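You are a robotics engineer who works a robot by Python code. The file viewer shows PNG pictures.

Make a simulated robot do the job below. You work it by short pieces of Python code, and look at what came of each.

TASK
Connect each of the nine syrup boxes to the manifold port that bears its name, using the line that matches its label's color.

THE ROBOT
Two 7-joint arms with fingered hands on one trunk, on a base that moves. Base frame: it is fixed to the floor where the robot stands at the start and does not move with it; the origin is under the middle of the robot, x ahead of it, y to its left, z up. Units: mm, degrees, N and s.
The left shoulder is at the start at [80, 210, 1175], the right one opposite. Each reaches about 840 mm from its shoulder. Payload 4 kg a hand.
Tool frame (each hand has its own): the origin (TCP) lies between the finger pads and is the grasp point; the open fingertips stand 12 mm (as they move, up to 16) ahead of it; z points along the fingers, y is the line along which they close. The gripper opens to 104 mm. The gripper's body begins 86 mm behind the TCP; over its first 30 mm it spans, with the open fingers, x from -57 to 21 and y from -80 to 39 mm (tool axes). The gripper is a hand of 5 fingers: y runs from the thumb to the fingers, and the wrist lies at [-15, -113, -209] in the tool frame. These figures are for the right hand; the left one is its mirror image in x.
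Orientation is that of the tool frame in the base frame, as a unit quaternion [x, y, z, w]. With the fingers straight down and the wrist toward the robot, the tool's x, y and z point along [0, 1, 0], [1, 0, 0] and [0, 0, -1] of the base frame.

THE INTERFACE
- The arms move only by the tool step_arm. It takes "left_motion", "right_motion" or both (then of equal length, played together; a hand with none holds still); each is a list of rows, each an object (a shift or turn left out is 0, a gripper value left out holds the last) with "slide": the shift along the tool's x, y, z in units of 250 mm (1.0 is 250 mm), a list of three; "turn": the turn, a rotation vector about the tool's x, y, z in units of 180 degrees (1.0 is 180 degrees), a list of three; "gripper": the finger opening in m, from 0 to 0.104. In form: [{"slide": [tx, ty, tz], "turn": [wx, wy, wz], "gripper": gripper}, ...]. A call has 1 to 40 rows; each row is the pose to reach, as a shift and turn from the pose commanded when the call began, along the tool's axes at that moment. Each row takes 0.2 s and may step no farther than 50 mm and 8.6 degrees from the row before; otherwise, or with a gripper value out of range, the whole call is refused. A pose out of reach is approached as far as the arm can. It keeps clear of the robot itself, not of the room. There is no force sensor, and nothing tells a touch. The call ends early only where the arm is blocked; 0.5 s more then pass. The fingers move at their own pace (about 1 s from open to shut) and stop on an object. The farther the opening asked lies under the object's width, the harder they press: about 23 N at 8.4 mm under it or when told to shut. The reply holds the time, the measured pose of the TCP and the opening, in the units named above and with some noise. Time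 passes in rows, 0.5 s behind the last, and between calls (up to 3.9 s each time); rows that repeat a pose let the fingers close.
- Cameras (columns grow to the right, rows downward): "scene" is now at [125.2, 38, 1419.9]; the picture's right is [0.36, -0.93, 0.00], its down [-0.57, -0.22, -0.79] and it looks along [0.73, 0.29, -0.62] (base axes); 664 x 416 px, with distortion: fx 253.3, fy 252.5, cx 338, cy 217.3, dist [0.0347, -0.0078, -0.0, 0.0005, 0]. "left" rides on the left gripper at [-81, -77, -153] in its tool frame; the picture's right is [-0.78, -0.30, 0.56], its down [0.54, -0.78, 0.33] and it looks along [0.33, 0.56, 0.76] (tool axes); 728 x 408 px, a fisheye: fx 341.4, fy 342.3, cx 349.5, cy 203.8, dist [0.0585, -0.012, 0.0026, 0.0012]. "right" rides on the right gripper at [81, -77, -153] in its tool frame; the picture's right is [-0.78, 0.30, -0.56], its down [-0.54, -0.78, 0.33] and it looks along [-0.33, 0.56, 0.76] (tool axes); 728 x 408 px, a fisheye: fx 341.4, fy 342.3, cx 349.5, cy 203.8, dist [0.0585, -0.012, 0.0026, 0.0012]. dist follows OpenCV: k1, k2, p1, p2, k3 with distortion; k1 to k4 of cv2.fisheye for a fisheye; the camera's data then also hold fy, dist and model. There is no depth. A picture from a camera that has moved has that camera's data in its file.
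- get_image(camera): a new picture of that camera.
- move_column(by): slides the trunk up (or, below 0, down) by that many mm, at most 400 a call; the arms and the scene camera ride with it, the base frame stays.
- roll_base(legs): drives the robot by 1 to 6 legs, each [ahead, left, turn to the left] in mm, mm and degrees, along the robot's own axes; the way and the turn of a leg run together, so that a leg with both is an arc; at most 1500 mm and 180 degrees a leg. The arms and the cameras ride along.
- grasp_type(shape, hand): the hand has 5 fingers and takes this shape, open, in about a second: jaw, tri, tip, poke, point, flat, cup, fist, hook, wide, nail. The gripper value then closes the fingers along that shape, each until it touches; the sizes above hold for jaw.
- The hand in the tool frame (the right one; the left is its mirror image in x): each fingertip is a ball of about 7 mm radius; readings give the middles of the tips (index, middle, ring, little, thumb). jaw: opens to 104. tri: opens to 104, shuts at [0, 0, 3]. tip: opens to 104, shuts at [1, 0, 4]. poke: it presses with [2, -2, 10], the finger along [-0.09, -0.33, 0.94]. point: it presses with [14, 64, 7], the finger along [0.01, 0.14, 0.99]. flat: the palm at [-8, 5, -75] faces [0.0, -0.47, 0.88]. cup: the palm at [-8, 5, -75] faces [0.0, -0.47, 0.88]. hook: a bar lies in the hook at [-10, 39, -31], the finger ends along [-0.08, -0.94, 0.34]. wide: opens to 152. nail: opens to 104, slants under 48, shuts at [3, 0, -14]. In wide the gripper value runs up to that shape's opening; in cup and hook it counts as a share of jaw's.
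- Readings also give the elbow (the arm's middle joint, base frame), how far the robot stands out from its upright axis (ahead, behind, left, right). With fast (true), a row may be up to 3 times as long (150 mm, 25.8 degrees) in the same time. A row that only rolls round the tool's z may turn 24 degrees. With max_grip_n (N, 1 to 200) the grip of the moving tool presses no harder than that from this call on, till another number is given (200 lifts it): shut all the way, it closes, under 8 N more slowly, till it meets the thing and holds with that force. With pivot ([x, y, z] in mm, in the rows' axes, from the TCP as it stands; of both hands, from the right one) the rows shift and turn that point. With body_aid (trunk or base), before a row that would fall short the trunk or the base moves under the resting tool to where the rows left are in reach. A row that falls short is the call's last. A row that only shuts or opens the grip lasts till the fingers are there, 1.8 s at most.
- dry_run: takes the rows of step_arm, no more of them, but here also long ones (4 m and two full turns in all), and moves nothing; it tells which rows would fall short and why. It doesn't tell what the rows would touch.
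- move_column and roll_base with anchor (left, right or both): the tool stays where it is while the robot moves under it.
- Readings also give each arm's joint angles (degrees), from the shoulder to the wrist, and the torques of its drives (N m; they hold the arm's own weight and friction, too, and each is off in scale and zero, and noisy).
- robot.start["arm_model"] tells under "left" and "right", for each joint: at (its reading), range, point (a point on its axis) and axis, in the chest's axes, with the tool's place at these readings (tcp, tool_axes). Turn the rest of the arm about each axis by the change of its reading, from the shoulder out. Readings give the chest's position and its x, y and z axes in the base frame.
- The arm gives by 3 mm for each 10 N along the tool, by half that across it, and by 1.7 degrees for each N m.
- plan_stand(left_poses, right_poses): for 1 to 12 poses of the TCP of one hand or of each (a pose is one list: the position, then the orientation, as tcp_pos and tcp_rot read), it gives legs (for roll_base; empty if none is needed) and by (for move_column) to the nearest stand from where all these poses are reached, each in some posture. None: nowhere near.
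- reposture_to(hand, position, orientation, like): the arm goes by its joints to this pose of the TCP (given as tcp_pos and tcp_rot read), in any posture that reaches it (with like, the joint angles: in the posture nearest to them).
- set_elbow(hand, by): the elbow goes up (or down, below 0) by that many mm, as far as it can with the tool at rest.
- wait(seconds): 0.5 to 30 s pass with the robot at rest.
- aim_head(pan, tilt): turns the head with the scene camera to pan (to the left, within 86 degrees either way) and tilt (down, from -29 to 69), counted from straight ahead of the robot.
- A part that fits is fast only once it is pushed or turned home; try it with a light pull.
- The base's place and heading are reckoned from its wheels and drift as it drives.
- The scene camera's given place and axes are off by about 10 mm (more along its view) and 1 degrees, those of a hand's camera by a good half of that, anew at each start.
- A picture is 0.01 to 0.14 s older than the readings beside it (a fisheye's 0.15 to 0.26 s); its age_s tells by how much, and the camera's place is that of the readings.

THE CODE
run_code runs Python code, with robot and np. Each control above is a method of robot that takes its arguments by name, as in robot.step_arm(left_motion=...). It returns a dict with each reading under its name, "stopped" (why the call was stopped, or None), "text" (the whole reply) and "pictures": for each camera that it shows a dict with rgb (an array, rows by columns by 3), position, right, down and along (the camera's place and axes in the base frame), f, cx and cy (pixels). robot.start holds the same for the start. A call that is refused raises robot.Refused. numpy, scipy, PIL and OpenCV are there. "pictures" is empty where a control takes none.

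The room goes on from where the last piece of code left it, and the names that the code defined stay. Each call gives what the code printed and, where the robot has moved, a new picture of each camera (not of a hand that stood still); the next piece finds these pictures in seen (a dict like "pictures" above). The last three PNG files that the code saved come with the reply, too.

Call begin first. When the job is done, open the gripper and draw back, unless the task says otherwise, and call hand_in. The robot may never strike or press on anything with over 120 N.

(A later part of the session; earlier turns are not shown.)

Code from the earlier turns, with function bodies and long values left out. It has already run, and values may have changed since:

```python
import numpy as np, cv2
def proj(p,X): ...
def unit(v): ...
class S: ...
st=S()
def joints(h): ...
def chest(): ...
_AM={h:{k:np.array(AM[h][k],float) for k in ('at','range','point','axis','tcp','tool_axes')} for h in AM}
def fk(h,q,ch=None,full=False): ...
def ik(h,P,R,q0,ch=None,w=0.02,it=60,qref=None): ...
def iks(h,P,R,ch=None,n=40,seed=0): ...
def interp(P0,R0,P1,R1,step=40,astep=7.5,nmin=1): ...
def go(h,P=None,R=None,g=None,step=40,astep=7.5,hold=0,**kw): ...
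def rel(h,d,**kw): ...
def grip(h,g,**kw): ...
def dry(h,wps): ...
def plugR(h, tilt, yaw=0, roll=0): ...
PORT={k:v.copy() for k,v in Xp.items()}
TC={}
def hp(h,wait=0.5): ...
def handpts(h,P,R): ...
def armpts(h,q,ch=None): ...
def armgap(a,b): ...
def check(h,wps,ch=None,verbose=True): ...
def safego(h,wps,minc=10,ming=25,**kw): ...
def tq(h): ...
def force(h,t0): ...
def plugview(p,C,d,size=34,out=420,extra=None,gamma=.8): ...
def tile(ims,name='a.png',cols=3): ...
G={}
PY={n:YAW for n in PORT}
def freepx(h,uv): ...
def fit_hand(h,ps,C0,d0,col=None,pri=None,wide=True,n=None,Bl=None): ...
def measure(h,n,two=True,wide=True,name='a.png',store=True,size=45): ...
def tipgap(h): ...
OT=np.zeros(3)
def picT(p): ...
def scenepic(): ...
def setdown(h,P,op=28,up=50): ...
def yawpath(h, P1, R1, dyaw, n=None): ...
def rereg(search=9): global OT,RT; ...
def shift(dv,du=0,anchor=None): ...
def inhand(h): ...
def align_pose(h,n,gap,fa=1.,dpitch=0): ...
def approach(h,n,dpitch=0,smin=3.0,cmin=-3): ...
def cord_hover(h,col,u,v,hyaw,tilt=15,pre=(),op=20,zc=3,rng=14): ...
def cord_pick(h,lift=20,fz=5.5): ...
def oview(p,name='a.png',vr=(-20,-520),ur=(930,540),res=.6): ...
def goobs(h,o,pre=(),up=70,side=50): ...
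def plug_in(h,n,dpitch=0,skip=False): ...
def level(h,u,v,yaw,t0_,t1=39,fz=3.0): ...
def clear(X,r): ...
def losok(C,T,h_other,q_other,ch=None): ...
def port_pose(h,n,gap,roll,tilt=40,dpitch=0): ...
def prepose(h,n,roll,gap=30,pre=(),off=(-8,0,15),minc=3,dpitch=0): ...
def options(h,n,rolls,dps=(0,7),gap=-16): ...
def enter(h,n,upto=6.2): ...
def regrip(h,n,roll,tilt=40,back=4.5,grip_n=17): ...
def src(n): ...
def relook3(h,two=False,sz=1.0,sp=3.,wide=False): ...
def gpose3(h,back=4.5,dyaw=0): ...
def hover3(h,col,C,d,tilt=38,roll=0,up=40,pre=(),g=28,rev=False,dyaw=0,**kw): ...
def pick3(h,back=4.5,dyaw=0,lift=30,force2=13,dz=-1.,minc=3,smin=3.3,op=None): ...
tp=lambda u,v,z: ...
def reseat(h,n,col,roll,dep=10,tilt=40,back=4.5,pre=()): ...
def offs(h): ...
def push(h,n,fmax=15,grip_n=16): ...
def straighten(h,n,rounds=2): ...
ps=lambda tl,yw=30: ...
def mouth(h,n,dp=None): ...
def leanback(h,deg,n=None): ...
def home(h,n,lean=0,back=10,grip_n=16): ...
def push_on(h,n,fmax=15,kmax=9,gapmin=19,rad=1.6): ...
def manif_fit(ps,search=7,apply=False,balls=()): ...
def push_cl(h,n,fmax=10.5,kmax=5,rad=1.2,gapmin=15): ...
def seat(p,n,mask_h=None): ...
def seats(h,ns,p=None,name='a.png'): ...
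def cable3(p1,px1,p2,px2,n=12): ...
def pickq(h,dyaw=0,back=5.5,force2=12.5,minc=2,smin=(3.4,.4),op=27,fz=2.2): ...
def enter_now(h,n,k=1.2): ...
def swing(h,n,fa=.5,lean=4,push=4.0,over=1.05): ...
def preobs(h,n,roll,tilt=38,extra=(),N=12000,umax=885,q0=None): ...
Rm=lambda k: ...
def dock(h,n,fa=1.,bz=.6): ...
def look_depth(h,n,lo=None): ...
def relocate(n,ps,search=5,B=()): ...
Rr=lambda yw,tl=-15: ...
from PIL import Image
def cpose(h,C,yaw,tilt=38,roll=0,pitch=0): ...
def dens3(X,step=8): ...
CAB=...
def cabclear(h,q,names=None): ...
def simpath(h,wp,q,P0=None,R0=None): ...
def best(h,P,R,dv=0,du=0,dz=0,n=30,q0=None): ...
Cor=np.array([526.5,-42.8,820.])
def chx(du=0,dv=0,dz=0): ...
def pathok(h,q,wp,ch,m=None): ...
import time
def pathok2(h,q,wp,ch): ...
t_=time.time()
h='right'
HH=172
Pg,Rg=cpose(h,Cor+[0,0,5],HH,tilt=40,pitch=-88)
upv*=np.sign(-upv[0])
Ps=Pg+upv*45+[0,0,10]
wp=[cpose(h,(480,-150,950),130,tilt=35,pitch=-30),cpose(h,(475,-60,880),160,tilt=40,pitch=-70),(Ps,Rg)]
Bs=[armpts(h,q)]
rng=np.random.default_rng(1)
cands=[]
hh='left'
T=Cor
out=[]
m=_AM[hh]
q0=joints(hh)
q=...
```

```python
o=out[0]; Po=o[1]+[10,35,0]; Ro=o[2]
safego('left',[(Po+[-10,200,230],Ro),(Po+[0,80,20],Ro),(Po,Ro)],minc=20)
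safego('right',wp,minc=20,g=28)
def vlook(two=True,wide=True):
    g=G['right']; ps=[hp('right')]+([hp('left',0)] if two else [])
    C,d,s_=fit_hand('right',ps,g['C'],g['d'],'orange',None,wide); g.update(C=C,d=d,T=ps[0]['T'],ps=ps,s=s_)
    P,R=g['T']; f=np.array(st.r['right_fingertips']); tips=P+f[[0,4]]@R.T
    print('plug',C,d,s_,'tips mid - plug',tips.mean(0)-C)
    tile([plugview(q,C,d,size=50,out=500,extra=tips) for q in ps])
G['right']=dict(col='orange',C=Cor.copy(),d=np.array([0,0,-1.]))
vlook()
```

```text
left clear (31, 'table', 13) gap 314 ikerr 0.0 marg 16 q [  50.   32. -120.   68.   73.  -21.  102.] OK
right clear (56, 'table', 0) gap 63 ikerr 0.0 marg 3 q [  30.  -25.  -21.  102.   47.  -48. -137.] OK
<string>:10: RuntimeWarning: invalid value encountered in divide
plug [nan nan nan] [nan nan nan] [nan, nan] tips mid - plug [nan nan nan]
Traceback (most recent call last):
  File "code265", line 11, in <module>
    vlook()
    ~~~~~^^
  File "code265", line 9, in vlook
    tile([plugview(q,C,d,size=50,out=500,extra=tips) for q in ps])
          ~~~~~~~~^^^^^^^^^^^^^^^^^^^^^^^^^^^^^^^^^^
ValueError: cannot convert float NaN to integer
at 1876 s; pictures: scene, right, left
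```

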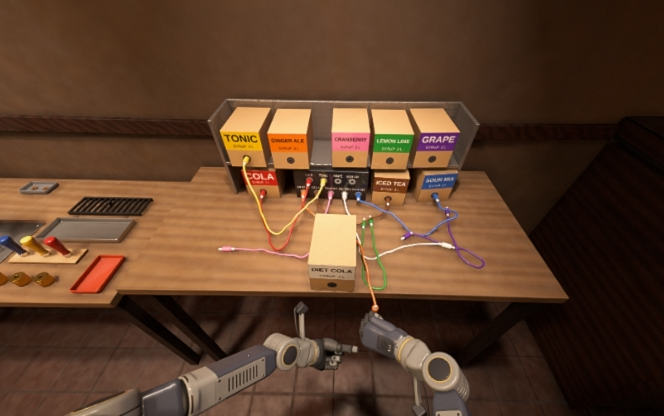

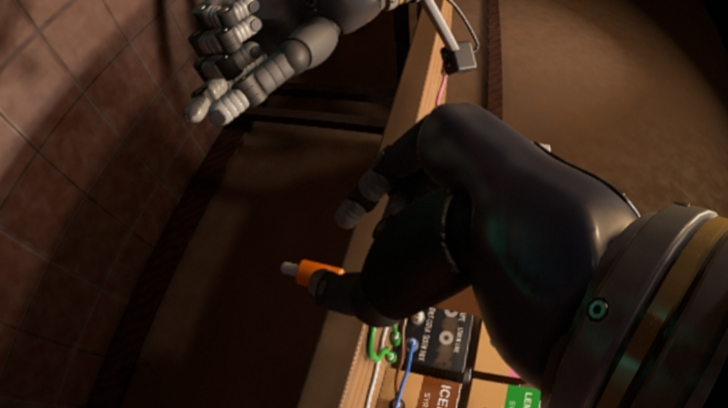

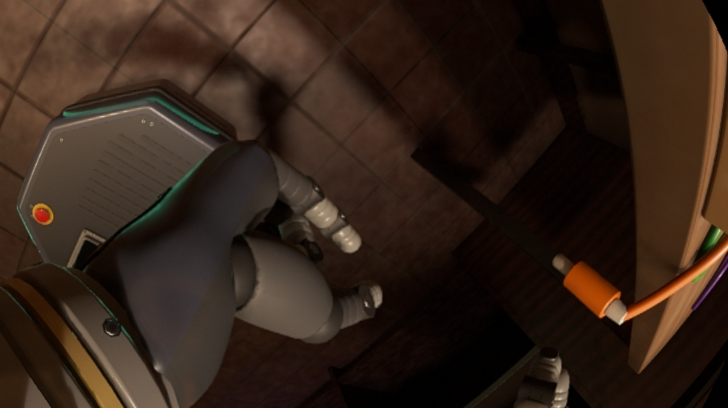

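```python
g=G['right']; g.update(C=Cor.copy(),d=unit(np.array([-.04,.005,-1.])))
vlook()
def vgo(stand,back=6,dup=-.3,step=10):
    g=G['right']; P,R=cpose('right',g['C']+[0,0,back],HH,tilt=40,pitch=-88); off=g['T'][0]-st.cmd['right'][0]
    go('right',P+upv*(stand+dup)-off,R,step=step)
if min(g['s'])>3:
    vgo(14); vlook(wide=False)
```

```text
plug [527.15 -41.24 818.12] [ 0.   -0.01 -1.  ] [3.81, 4.26] tips mid - plug [-45.86   6.03  16.82]
plug [527.84 -41.61 818.37] [-0.   -0.03 -1.  ] [2.76, 3.88] tips mid - plug [-14.05   1.52   3.29]
at 1878 s; pictures: scene, right, a.png
```

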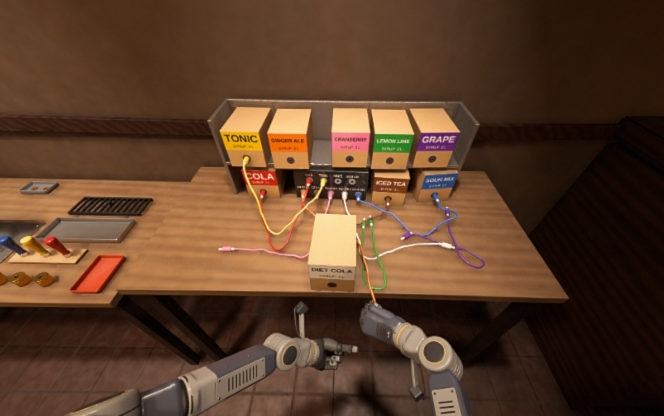

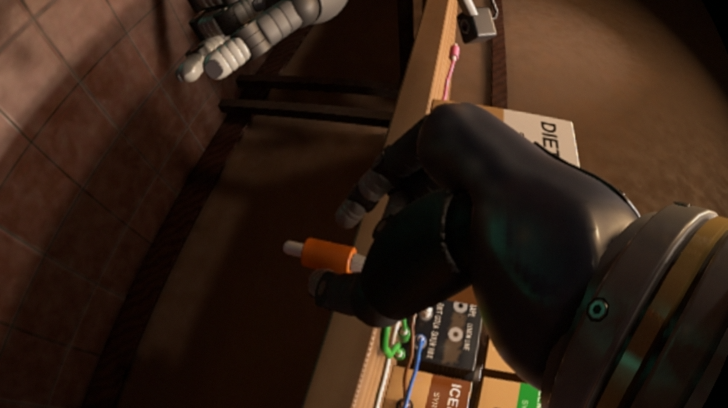

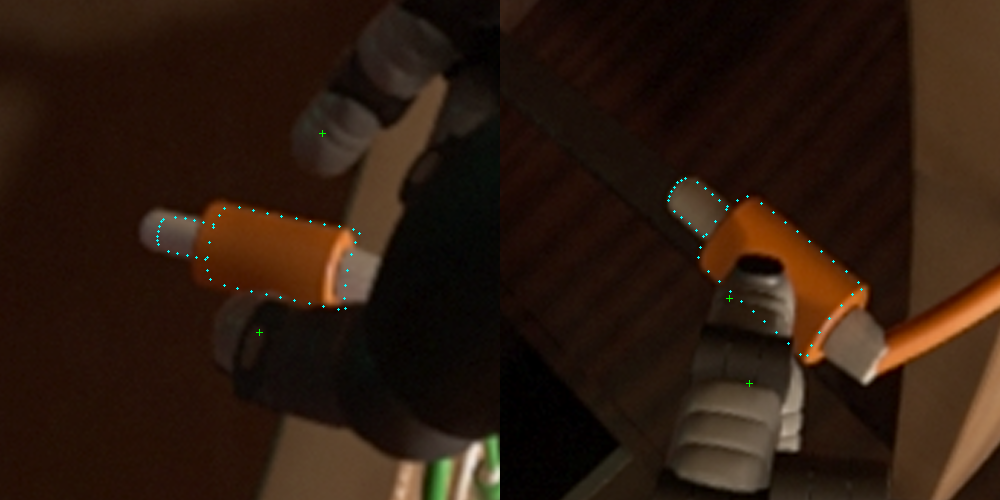

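```python
def vlook2(back=6):
    g=G['right']; pr=hp('right'); pl=hp('left',0); C0,d0=g['C'].copy(),unit(np.array([-.03,0,-1.])); res=[]; ims=[]
    P,R=pr['T']; f=np.array(st.r['right_fingertips']); tips=P+f[[0,4]]@R.T; half=np.linalg.norm(tips[0]-tips[1])/2
    for p_ in (pr,pl):
        ry=unit(C0-p_['position']); pri=lambda C,d:(((C-C0)@ry)/1.5)**2*.3+(np.degrees(np.hypot(*d[:2]))/4)**2*.3
        best=None
        for dz in (0,-3,3):
            try: o=fit_hand('right' ,[p_] if p_ is pr else [pr,p_],C0+[0,0,dz],d0,'orange',pri,False)
            except Exception as e: print(e); continue
            if best is None or o[2][-1]>best[2][-1]: best=o
        C,d,s_=best; res.append(C); want=C-d*back+R[:,1]*half
        print('plug',C,d,s_,'tips mid - target',tips.mean(0)-(C-d*back)); ims.append(plugview(p_,C,d,size=45,out=540,extra=np.r_[[want],tips[:1]]))
        print('  want px',proj(p_,want),'kin px',proj(p_,tips[0]),'+u 1mm px',proj(p_,want-upv)-proj(p_,want),'centre',proj(p_,C))
    g.update(T=pr['T'],res=res,ps=[pr,pl]); tile(ims)
rel('right',-upv*11.5+[0,0,0],step=6); vlook2()
```

```text
plug [527.16 -42.45 815.49] [-0.    0.01 -1.  ] [3.28] tips mid - target [-3.52  0.81 -0.19]
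  want px [348.31 218.14] kin px [345.66 213.66] +u 1mm px [0.19 0.98] centre [326.18 247.57]
plug [528.   -41.78 818.46] [-0.02 -0.   -1.  ] [2.41, 3.42] tips mid - target [-4.42  0.06 -3.16]
  want px [598.92 277.2 ] kin px [586.23 278.99] +u 1mm px [ 1.39 -1.51] centre [590.64 287.11]
at 1879 s; pictures: scene, right, a.png
```

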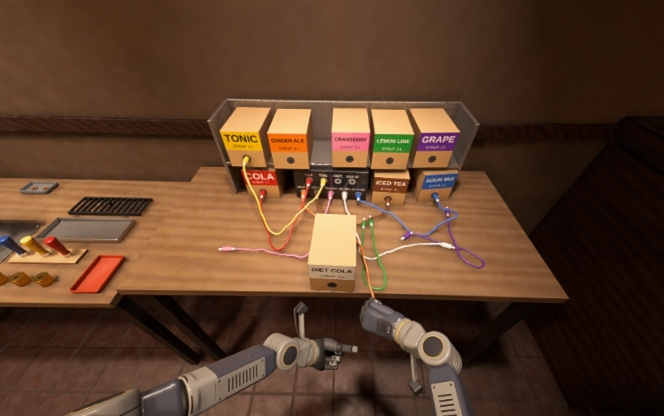

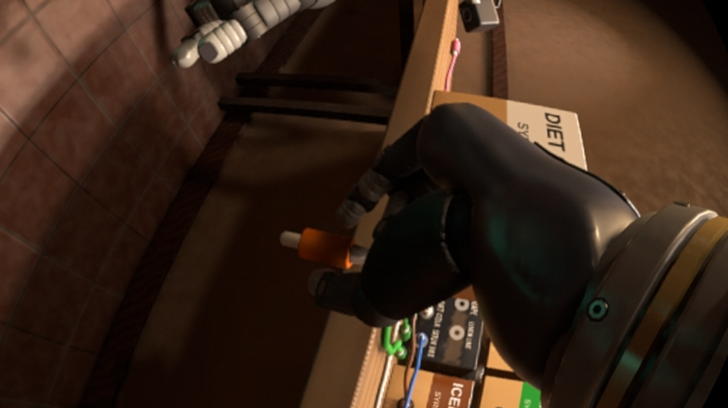

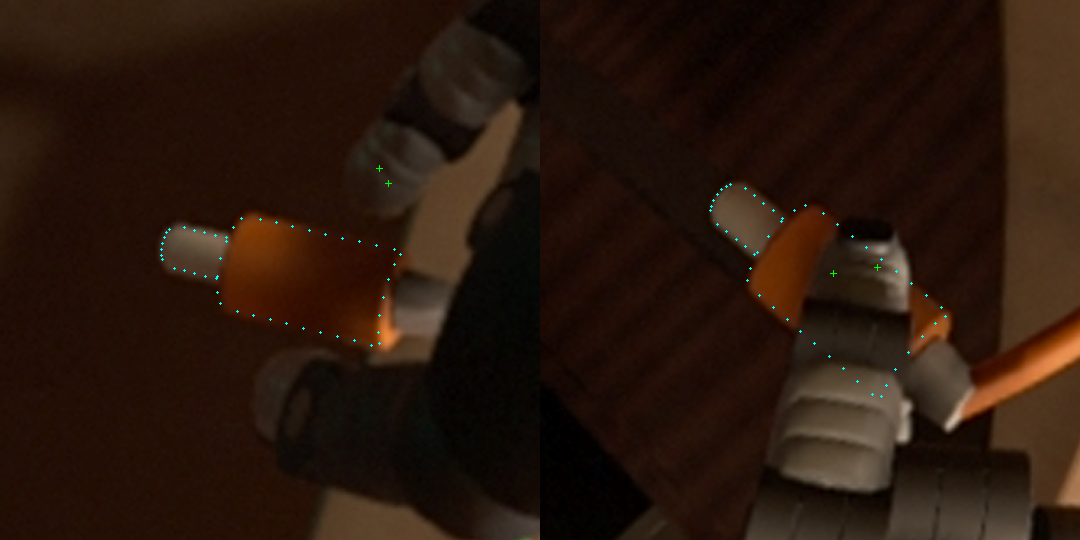

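```python
h='right'; g=G[h]
rel(h,-upv*2.6+[0,-.5,0]); grip(h,20,max_grip_n=6); grip(h,0,max_grip_n=6); print(round(tipgap(h),1))
P,R=hp(h)['T']; Cw=g['res'][0]; g['Ct']=R.T@(Cw-P); g['dt']=R.T@np.array([0,0,-1.]); f=np.array(st.r[h+'_fingertips']); g['Ct'][1]=(f[0,1]+f[4,1])/2; g['tilt']=40
print(offs(h)); tile([inhand(h)]); print(offs(h),g['Ct'],g['dt'])
wpo=[cpose(h,(528,-50,880),HH,tilt=40,pitch=-75),cpose(h,(535,-60,950),150,tilt=40,pitch=-50),cpose(h,(590,-60,1030),115,tilt=42,pitch=-15),cpose(h,(680,0,1060),70,tilt=42,roll=25),cpose(h,(750,130,1070),25,tilt=42,roll=55)]
print(dry(h,wpo)[:500])
```

```text
25.9
{'out': -0.7, 'back': 7.7, 'skew': 2.4, 'gap': 26.9, 'mid': np.float64(-54.8)}
in hand [ 5.74 -0.3   7.08] [ 0.78 -0.07  0.62] [3.47] 26.6
{'out': -0.3, 'back': 7.0, 'skew': -1.0, 'gap': 26.6, 'mid': np.float64(-58.5)} [ 5.74 -0.3   7.08] [ 0.78 -0.07  0.62]
right hand would fall short: row 12 (row 12: joint 7 at its end (1 is at the shoulder); short by 7.0 mm and 46.0 degrees; another posture of the arm reaches the last pose; with body_aid the robot looks for a place from which the rows are in reach)
right fingertips at the last pose, as now bent (base frame): [[674.0, 358.0, 1060.0], [655.0, 308.0, 1096.0], [638.0, 300.0, 1094.0], [627.0, 295.0, 1092.0], [662.0, 368.0, 1081.0]]
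at 1883 s; pictures: scene, right, a.png
```

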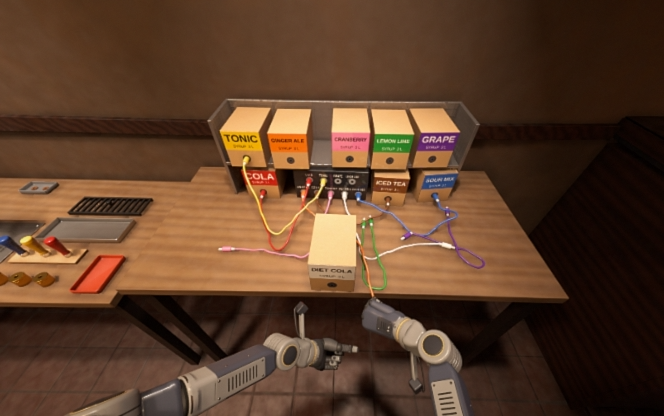

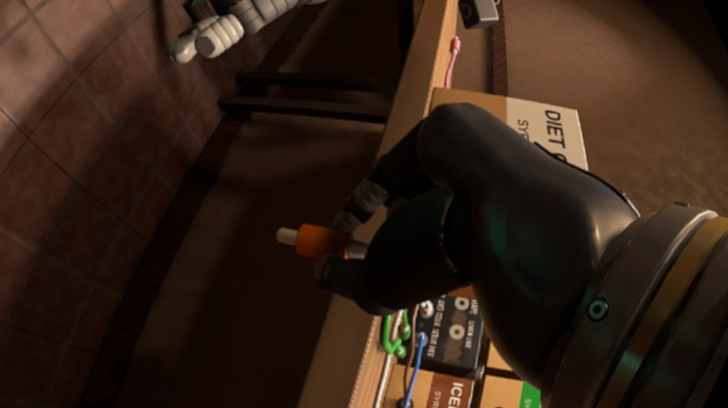

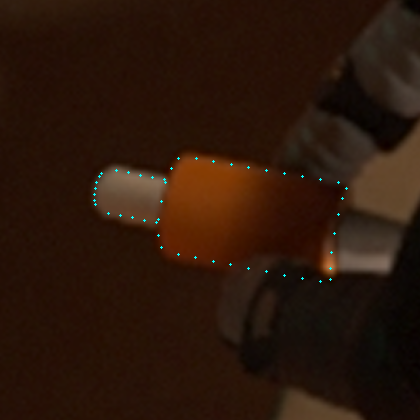

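```python
print(src('dry')); print(joints(h).round())
q=simpath(h,wpo,joints(h))
for k in range(2,6): print(k,dry(h,wpo[:k])[:160].split('\n')[0])
```

```text
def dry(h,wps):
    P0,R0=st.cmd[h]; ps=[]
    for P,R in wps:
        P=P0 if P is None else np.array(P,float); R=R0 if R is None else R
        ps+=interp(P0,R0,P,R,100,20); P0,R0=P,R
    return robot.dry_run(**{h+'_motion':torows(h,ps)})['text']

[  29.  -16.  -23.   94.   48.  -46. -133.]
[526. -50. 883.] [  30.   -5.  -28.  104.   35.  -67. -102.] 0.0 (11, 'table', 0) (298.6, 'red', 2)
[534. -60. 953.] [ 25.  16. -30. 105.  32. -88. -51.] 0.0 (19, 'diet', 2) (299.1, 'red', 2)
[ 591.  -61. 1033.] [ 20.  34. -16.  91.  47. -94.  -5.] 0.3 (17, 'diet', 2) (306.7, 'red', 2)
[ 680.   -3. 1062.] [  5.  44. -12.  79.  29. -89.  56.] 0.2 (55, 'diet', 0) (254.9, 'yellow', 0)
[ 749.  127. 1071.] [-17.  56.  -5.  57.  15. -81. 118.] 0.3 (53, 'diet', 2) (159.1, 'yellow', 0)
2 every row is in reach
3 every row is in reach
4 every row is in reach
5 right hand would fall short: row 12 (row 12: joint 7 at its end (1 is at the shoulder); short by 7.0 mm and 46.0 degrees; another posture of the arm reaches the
at 1883 s; pictures: scene
```

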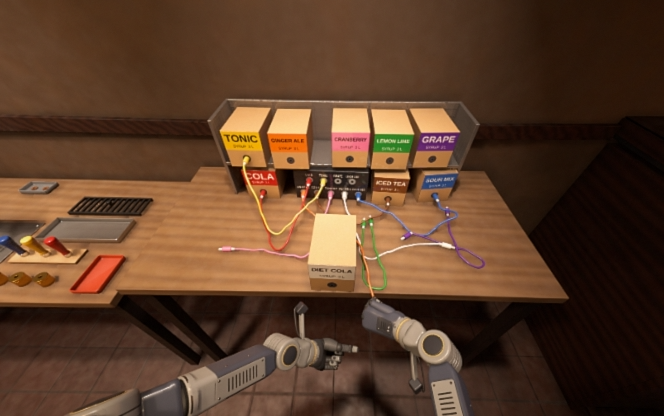

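```python
_chest=chest; DU,DV=170,80
fut=chx(DU,DV)
chest=lambda: fut
try:
    n='GINGER'; out=preobs('right',n,62,tilt=42,q0=np.array([-17,56,-5,57,15,-81,118.]),N=8000)
    for o in out[:6]: print(o[1].round(),o[4].round(),o[3].round(),cabclear('left',o[3]))
finally: chest=_chest
print(PORT[n],PY[n], joints('left').round())
```

```text
20 [-25.  48.  -4.  63.  -0. -76. 153.] 0.1 (42.47233714799398, 'diet', 8)
-16 [-24.  55.  -3.  52.   1. -71. 151.] 0.0 (26.590822079608074, 'GINGER', 0)
256 P [869. 295. 939.] cam [ 836.  392. 1103.] q [ 53.  60. -97.  72.  80. -30.  88.] 47 table 75
257 P [840. 257. 940.] cam [ 828.  374. 1094.] q [ 52.  53. -89.  70.  92. -38.  67.] 44 table 63
266 P [882. 245. 949.] cam [ 882.  377. 1090.] q [ 29.  55. -64.  32. 118. -60.  12.] 38 COLA 51
[869. 295. 939.] [ 836.  392. 1103.] [ 53.  60. -97.  72.  80. -30.  88.] (5.6, 'yellow', 9)
[840. 257. 940.] [ 828.  374. 1094.] [ 52.  53. -89.  70.  92. -38.  67.] (-8.5, 'yellow', 9)
[882. 245. 949.] [ 882.  377. 1090.] [ 29.  55. -64.  32. 118. -60.  12.] (-16.2, 'yellow', 10)
[854. 260. 959.] [ 863.  416. 1073.] [ 48.  50. -78.  60. 106. -50.  67.] (-13.8, 'yellow', 9)
[834. 256. 955.] [ 835.  412. 1070.] [ 55.  50. -87.  71.  98. -43.  86.] (-12.6, 'yellow', 3)
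[908. 351. 944.] [ 830.  403. 1113.] [  52.   67. -106.   67.   73.  -13.   82.] (3.6, 'yellow', 7)
[ 965.71  218.12 1040.3 ] -2.2 [  52.   30. -119.   68.   70.  -23.  102.]
at 1883 s; pictures: none, as the robot has not moved
```

```python
s_=src('findobs').replace("if clear(*Hh)[0]<28 or","if cabdist(*Hh)<mincab or clear(*Hh)[0]<28 or").replace("ming=35):","ming=35,mincab=22):")
def cabdist(X,r):
    Cc=np.concatenate(list(CAB.values())); return (np.linalg.norm(X[:,None]-Cc[None],axis=2)-r[:,None]-3).min()
exec(s_)
CAB['loop']=dens3([(900,218,1040),(850,205,1020),(800,180,960),(780,150,900)])
chest=lambda: fut
try:
    out=preobs('right',n,62,tilt=42,q0=np.array([-17,56,-5,57,15,-81,118.]),N=20000)
    for o in out[:6]: print(o[1].round(),o[4].round(),o[3].round(),cabclear('left',o[3]))
finally: chest=_chest
```

```text
20 [-25.  48.  -4.  63.  -0. -76. 153.] 0.1 (42.47233714799398, 'diet', 8)
-16 [-24.  55.  -3.  52.   1. -71. 151.] 0.0 (26.590822079608074, 'GINGER', 0)
281 P [ 785.  230. 1016.] cam [ 837.  381. 1125.] q [ 53.  56. -83.  75. 106. -60.  82.] 87 diet 41
304 P [ 813.  279. 1026.] cam [ 873.  404. 1161.] q [ 49.  67. -82.  67. 106. -68.  82.] 82 TONIC 56
313 P [771. 216. 990.] cam [ 783.  388. 1079.] q [ 63.  39. -86.  80. 103. -49.  67.] 69 diet 59
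[ 785.  230. 1016.] [ 837.  381. 1125.] [ 53.  56. -83.  75. 106. -60.  82.] (39.1, 'loop', 0)
[ 813.  279. 1026.] [ 873.  404. 1161.] [ 49.  67. -82.  67. 106. -68.  82.] (25.5, 'yellow', 3)
[771. 216. 990.] [ 783.  388. 1079.] [ 63.  39. -86.  80. 103. -49.  67.] (29.9, 'loop', 0)
[774. 286. 979.] [ 810.  425. 1108.] [ 63.  60. -93.  83.  96. -56.  97.] (33.7, 'yellow', 2)
[ 800.  340. 1000.] [ 880.  399. 1165.] [ 44.  73. -85.  54. 104. -80.  53.] (24.7, 'yellow', 2)
[747. 312. 993.] [ 821.  405. 1146.] [ 58.  68. -90.  77. 101. -71.  76.] (57.1, 'yellow', 2)
at 1883 s; pictures: none, as the robot has not moved
```

```python
o=out[1]; Pobs,Robs=o[1]+[-18,16,9],o[2]; Pl=Pobs-[DU,DV,0]+[0,70,0]
P,R=st.cmd['left']
ok=safego('left',[(P+[-10,130,30],R),(np.array([440,290,1000.]),R),(Pl,Robs)],minc=20,g=0)
if ok:
    h='right'; grip(h,0,max_grip_n=11); print(offs(h))
    safego(h,wpo[:4],minc=8,step=30,astep=8); print(offs(h),joints(h).round())
    print(dry(h,wpo[4:])[:300])
```

```text
left clear (35, 'table', 13) gap 87 ikerr 0.0 marg 13 q [ 58.  77. -95.  65. 124. -69.  68.] OK
{'out': -0.6, 'back': 6.6, 'skew': -2.0, 'gap': 24.6, 'mid': np.float64(-57.7)}
right clear (10, 'table', 0) gap 254 ikerr 0.3 marg 20 q [  5.  44. -12.  80.  29. -90.  56.] OK
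{'out': -0.6, 'back': 6.6, 'skew': -2.0, 'gap': 24.6, 'mid': np.float64(-59.6)} [  5.  44. -12.  80.  30. -90.  56.]
every row is in reach
right fingertips at the last pose, as now bent (base frame): [[673.0, 359.0, 1060.0], [655.0, 306.0, 1095.0], [638.0, 300.0, 1094.0], [627.0, 295.0, 1092.0], [663.0, 368.0, 1081.0]]
at 1893 s; pictures: scene, right, left
```

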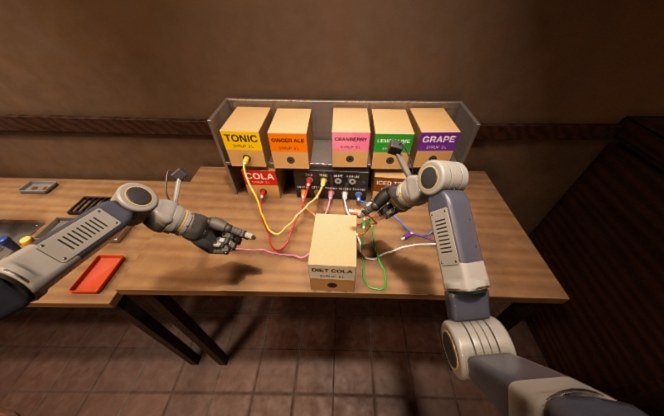

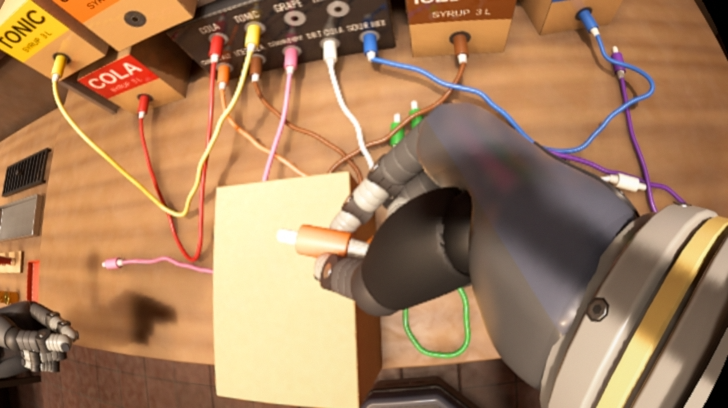

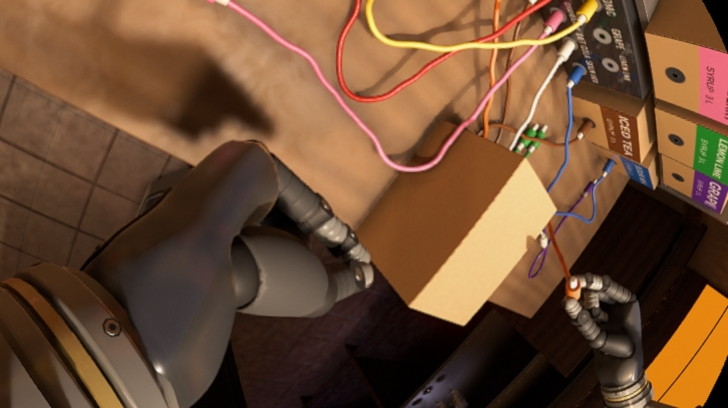

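```python
h='right'; n='GINGER'; g=G[h]
Pm,Rm_=cpose(h,(675,40,1060),35,tilt=42,roll=50)
print(clear(*handpts(h,Pm+[DU,DV,0],Rm_)))
ok=safego(h,[(Pm,Rm_)],minc=15,step=30,astep=8)
shift(DV,du=DU); print(offs(h))
P1,R1=port_pose(h,n,16,62,tilt=42)
ok=safego(h,[(P1+[-25,-15,5],R1),(P1,R1)],minc=3,step=22,astep=7); print(offs(h))
if ok:
    safego('left',[(Pobs,Robs)],minc=20); measure(h,n)
```

```text
(63.960521953717574, 'diet', 5)
right clear (46, 'diet', 0) gap 211 ikerr 0.3 marg 19 q [ -5.  42.  -6.  83.  21. -96. 102.] OK
rereg [9, 5, 7] [3.36 2.52 0.14] res 0.22
chest [ 252.31  147.26 1292.8 ]
{'out': -0.3, 'back': 6.2, 'skew': -4.0, 'gap': 25.3, 'mid': np.float64(-59.6)}
right clear (33, 'diet', 15) gap 132 ikerr 0.0 marg 19 q [-24.  53.  -5.  59.   4. -80. 153.] OK
{'out': -0.3, 'back': 6.2, 'skew': -4.0, 'gap': 25.3, 'mid': np.float64(-59.6)}
left clear (101, 'TONIC', 13) gap 78 ikerr 0.0 marg 41 q [ 55.  77. -97.  73. 121. -60.  78.] OK
 reg right 4 seen [ 1.   0.5 -0.2 -0.  -0.1  0. ]; reg left 6 seen [ 0.2 -0.4 -0.1  0.  -0.1 -0.1];
tip-port [-16.88   1.54  -0.64] yaw/pitch 1.8 -2.3 score [4.78, 4.48] Ct [ 6.15 -0.84  6.01] dt [ 0.75 -0.05  0.66] w 10.7
at 1901 s; pictures: scene, right, left, a.png
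```

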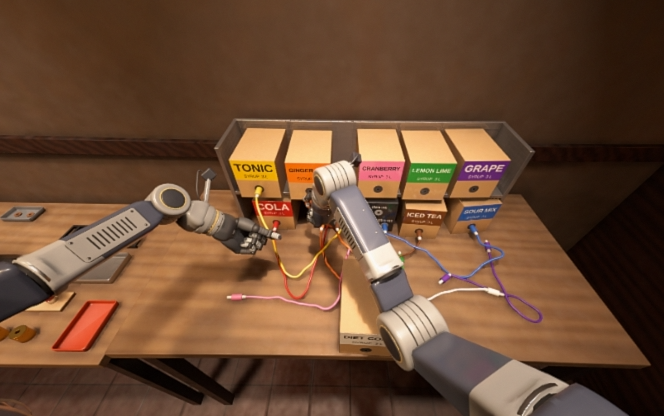

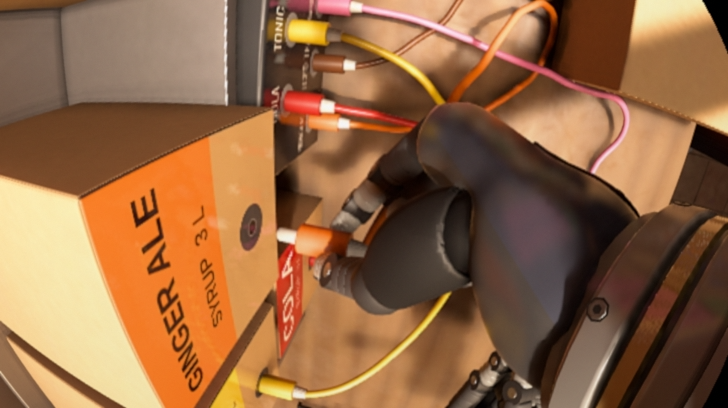

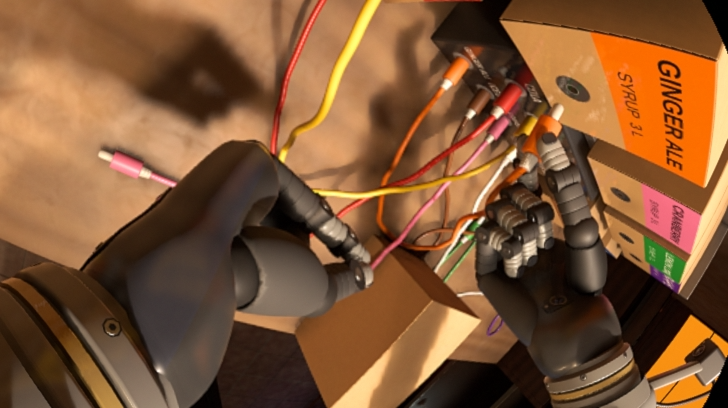

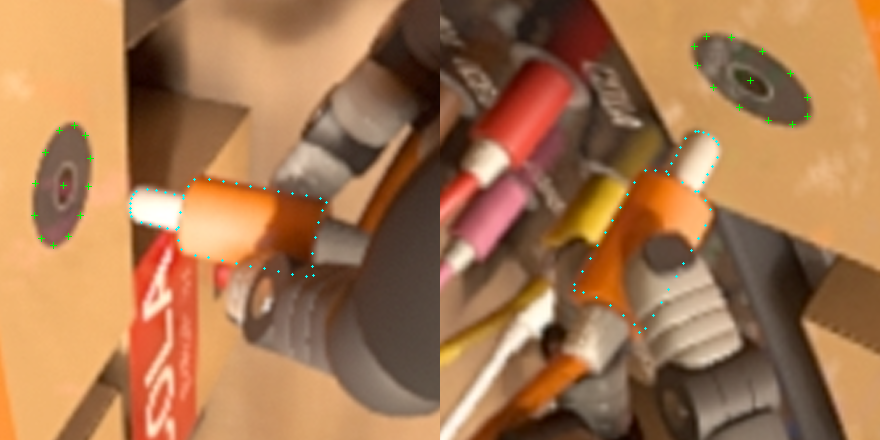

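```python
ok=dock(h,n); print(ok)
if ok: print(home(h,n,grip_n=13))
```

```text
turn share 1.0 final clearance (24.330684678932926, 'GINGER', 0) 82
 reg right 3 seen [ 0.7  1.1 -0.2 -0.1  0.   0. ]; reg left 6 seen [ 0.3 -0.4 -0.1  0.  -0.  -0.1];
tip-port [-4.91  0.21 -0.16] yaw/pitch -0.2 0.4 score [4.45, 4.22] Ct [ 5.93 -0.63  6.58] dt [ 0.76 -0.06  0.65] w 10.7
enter [1.78 0.57 0.38]
enter2 [ 1.37 -0.14  0.21]
 reg right 3 seen [ 0.3  0.1  0.2 -0.1 -0.  -0.1]; reg left 5 seen [ 0.3 -0.8  0.1  0.  -0.1 -0.1];
tip-port [3.23 0.28 1.24] yaw/pitch 1.0 1.5 score [4.07, 4.21] Ct [ 5.29 -0.6   6.51] dt [ 0.75 -0.08  0.66] w 10.7
{'out': -0.8, 'back': 5.7, 'skew': -1.7, 'gap': 25.2, 'mid': np.float64(-59.6)}
True
[3.6  0.31 0.44] (7.1, 38.8, 7.1)
clearance (21.021706963766178, 'GINGER', 0)
0 [3.6 0.5 1.8] (7.3, 37.1, 8.2) 25.4 1.8
1 [ 6.5 -0.8  1.8] (8.1, 36.1, 9.9) 25.4 1.8
2 [9.  0.5 1.5] (8.3, 44.5, 11.8) 23.8 3.3
3 [14.4  2.7 -1.7] (8.8, 40.3, 14.0) 24.8 5.4
4 [ 6.3 -0.5  0.5] (11.6, 51.0, 15.9) 25.1 4.8
5 [10.6 -0.6  0.4] (12.8, 32.9, 18.0) 25.1 4.8
pull [-6.75 -3.02  0.63] depth (13.0, 36.3, 12.3)
free depth (13.0, 37.3, 3.3)
True
at 1932 s; pictures: scene, right, a.png
```

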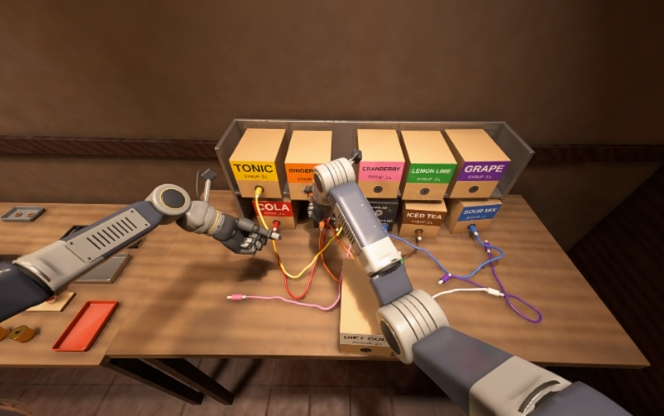

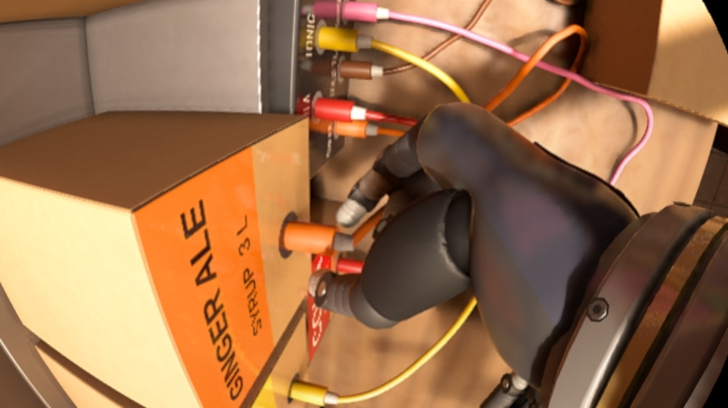

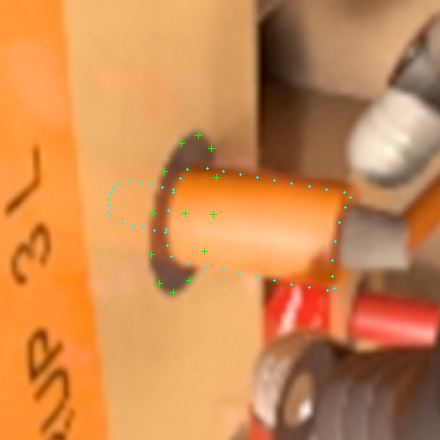

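```python
P,R=st.cmd[h]; t0=tq(h)
safego(h,[(P-R[:,2]*22+[0,0,4],R),(P-R[:,2]*45+[-10,0,25],R)],minc=5,step=10); print(force(h,t0))
pl=hp('left',0); Image.fromarray(pl['rgb'][60:400,330:700]).resize((1110,1020),Image.LANCZOS).save('l.png')
```

```text
right clear (33, 'GINGER', 1) gap 94 ikerr 0.0 marg 19 q [-22.  51.  -5.  73.   3. -90. 153.] OK
[ 2.02  1.08 -2.85]
at 1934 s; pictures: scene, right, l.png
```

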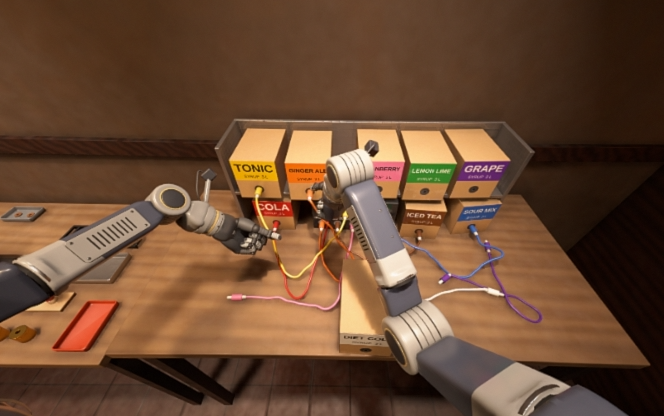

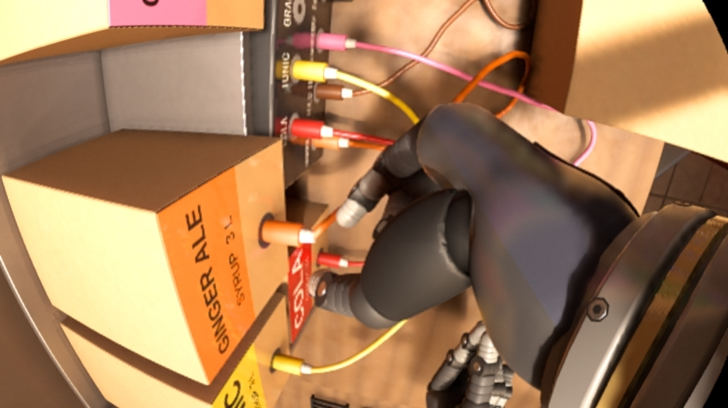

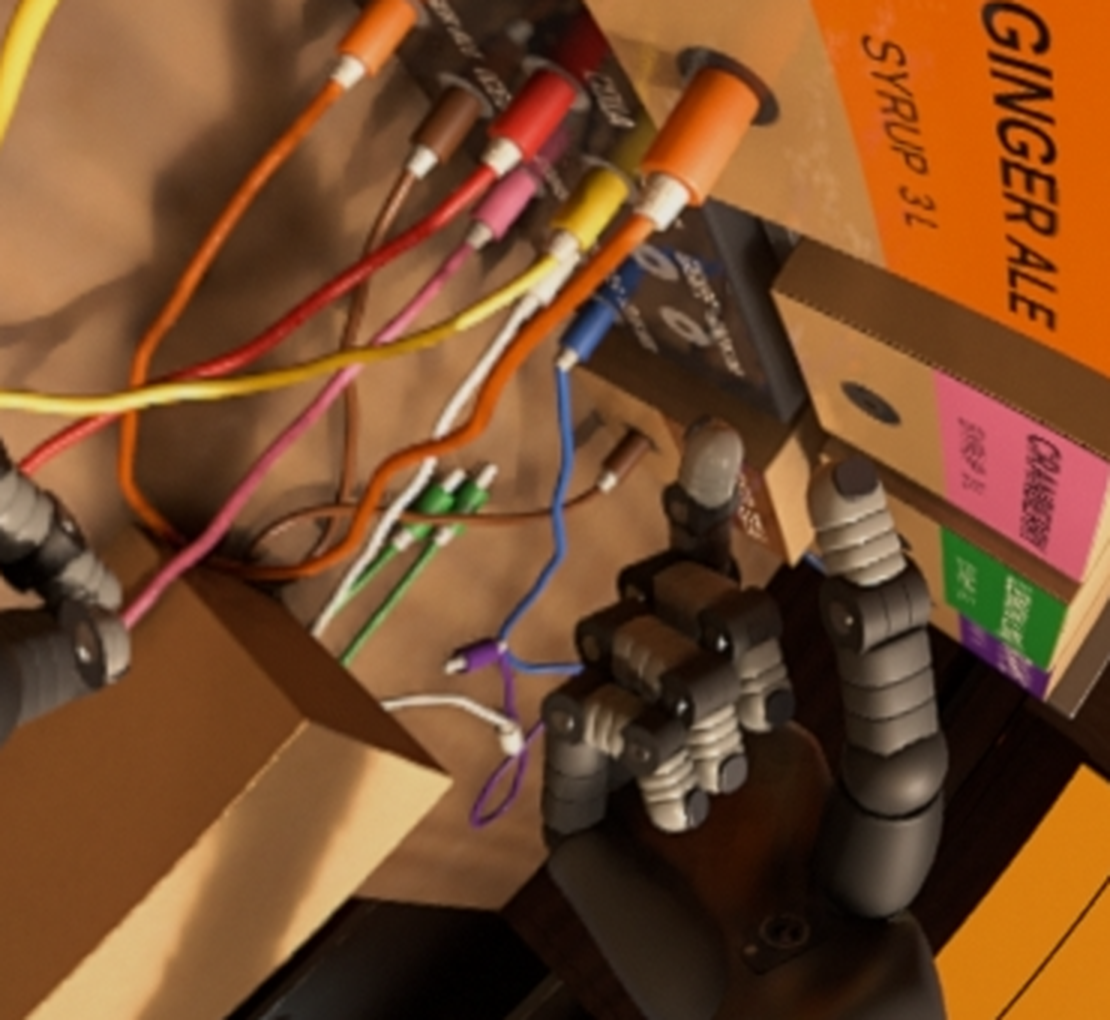

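```python
plo=pl
safego(h,[cpose(h,(850,90,1110),15,tilt=40,roll=45),cpose(h,(800,-30,1080),40,tilt=35,roll=10)],minc=15)
pro=hp(h); Image.fromarray(pro['rgb']).resize((1456,816),Image.LANCZOS).save('r.png')
P,R=st.cmd['left']; safego('left',[(P+[-50,130,70],R)],minc=20)
shift(-110)
p=scenepic(); oview(p,'a.png',vr=(520,-520),ur=(980,540),res=.8)
```

```text
right clear (36, 'diet', 15) gap 111 ikerr 0.0 marg 10 q [ 14.  32. -21. 108.   2. -98.  73.] OK
left clear (112, 'TONIC', 13) gap 300 ikerr 0.0 marg 35 q [ 72.  84. -92.  73. 128. -78.  69.] OK
rereg [12, 7, 13] [-0.09 -3.03 -0.07] res 0.18
chest [ 249.68   38.6  1293.8 ]
at 1940 s; pictures: scene, right, left, r.png, a.png
```

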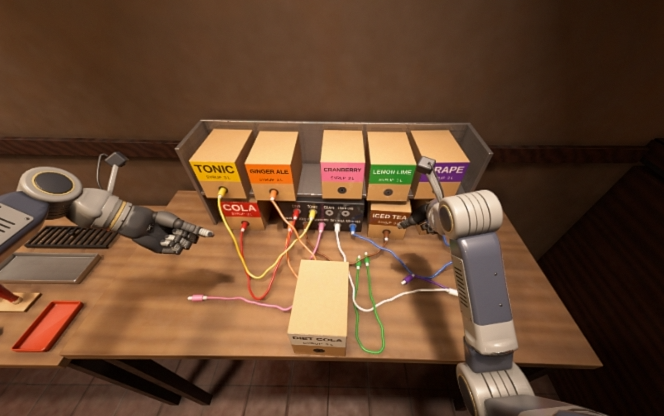

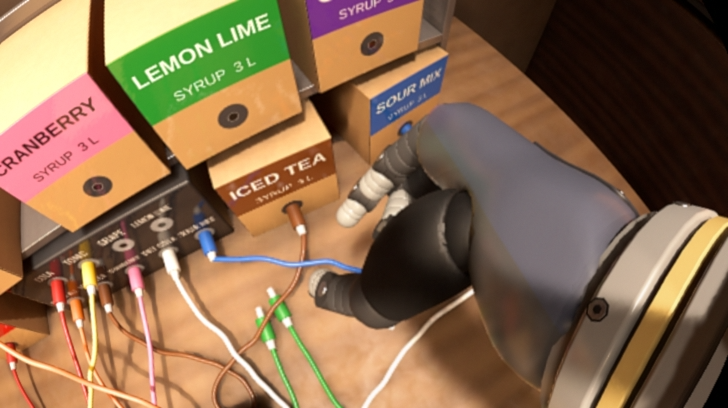

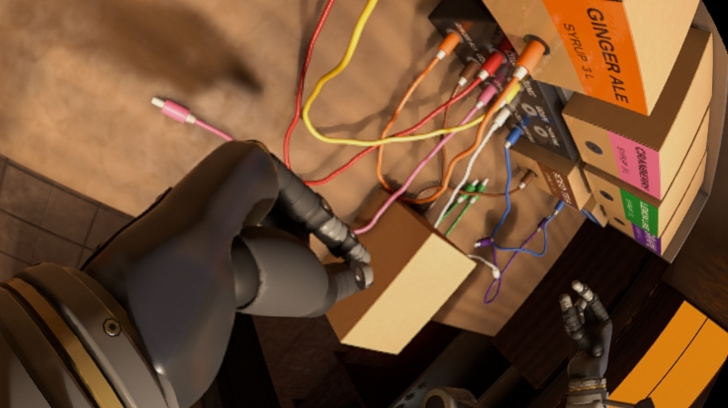

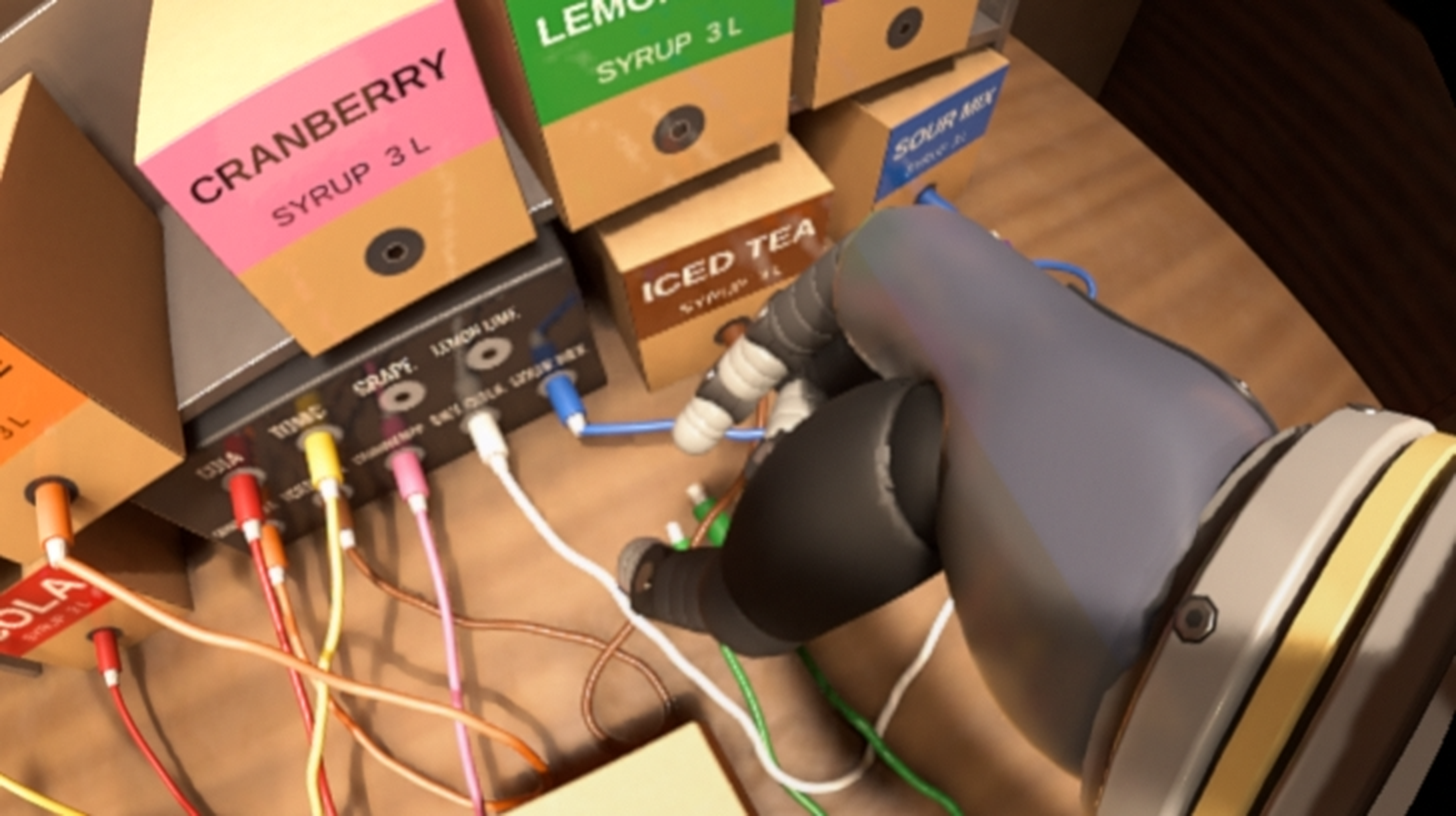

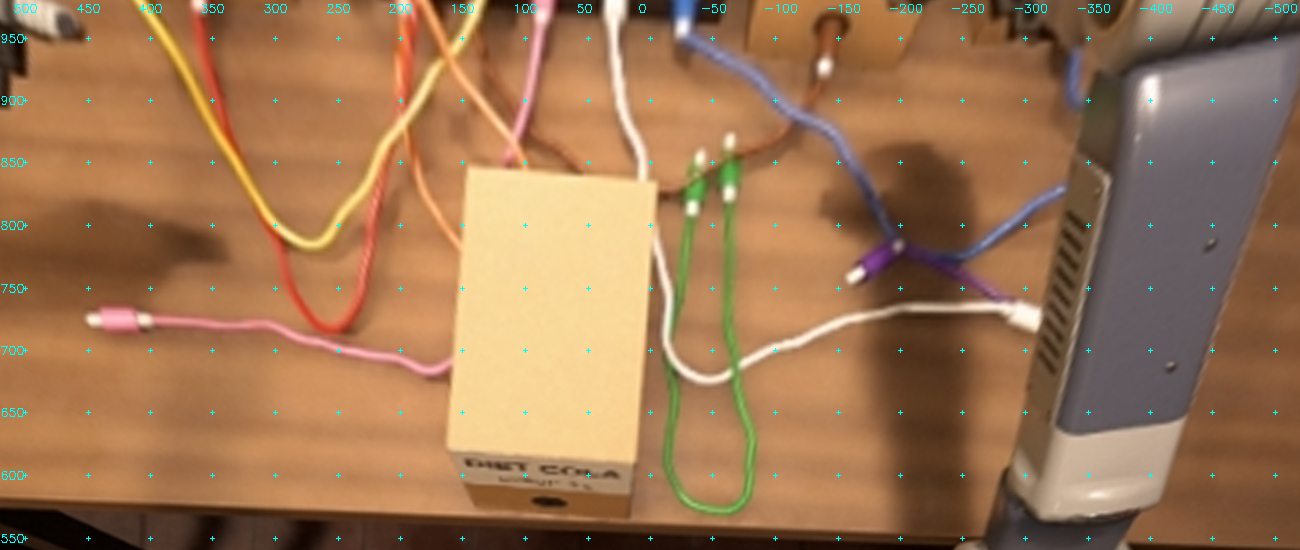

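```python
CAB['loop']=dens3([(925,219,1040),(870,190,985),(830,140,935),(790,95,890),(775,100,860),(785,160,856),(850,190,858),(930,190,884)]); 
safego('right',[cpose('right',(780,-230,1060),70,tilt=30)],minc=15)
shift(-120)
pre=[cpose('left',(700,150,1110),-60,tilt=25),cpose('left',(745,-60,1060),-25,tilt=15),cpose('left',(765,-66,940),-20,tilt=15)]
print(simpath('left',pre+[cpose('left',(770,-64,860),-20,tilt=15),cpose('left',(690,-110,868),-10,tilt=15)],joints('left')))
cord_hover('left','green',770,-64,-20,tilt=15,pre=pre,op=16,rng=8)
pr=hp('right',0); Image.fromarray(pr['rgb']).resize((1456,816),Image.LANCZOS).save('r.png')
```

```text
right clear (131, 'LEMON', 2) gap 428 ikerr 0.0 marg 20 q [ 35.  29. -16. 104.  30. -89.  23.] OK
rereg [13, 8, 12] [ 1.08 -0.33 -0.03] res 0.3
chest [ 247.63  -83.65 1295.7 ]
[ 699.  151. 1113.] [ 78. 105. -98. 127.  56. -51. 106.] 0.3 (109, 'diet', 0) (140.9, 'loop', 2)
[ 744.  -60. 1063.] [   4.   95. -102.   89.   65. -104.  154.] 0.0 (74, 'diet', 0) (184.3, 'loop', 0)
[764. -66. 943.] [  -2.   81. -111.   73.   57.  -94.  158.] 0.3 (18, 'diet', 2) (130.1, 'loop', 2)
[769. -64. 863.] [  -6.   72. -115.   62.   53.  -86.  159.] 0.3 (-1, 'table', 0) (104.5, 'loop', 2)
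[ 689. -110.  871.] [ -14.   64. -101.   64.   48. -103.  171.] 0.3 (0, 'table', 0) (112.8, 'loop', 2)
[ -13.8    63.64 -100.61   64.05   48.04 -103.2   171.  ]
left clear (18, 'diet', 2) gap 118 ikerr 0.1 marg 11 q [  -7.   74. -114.   63.   55.  -88.  159.] OK
cord at [769.66 -64.94 855.5 ] 0.31
at 1949 s; pictures: scene, right, left, a.png, r.png
```

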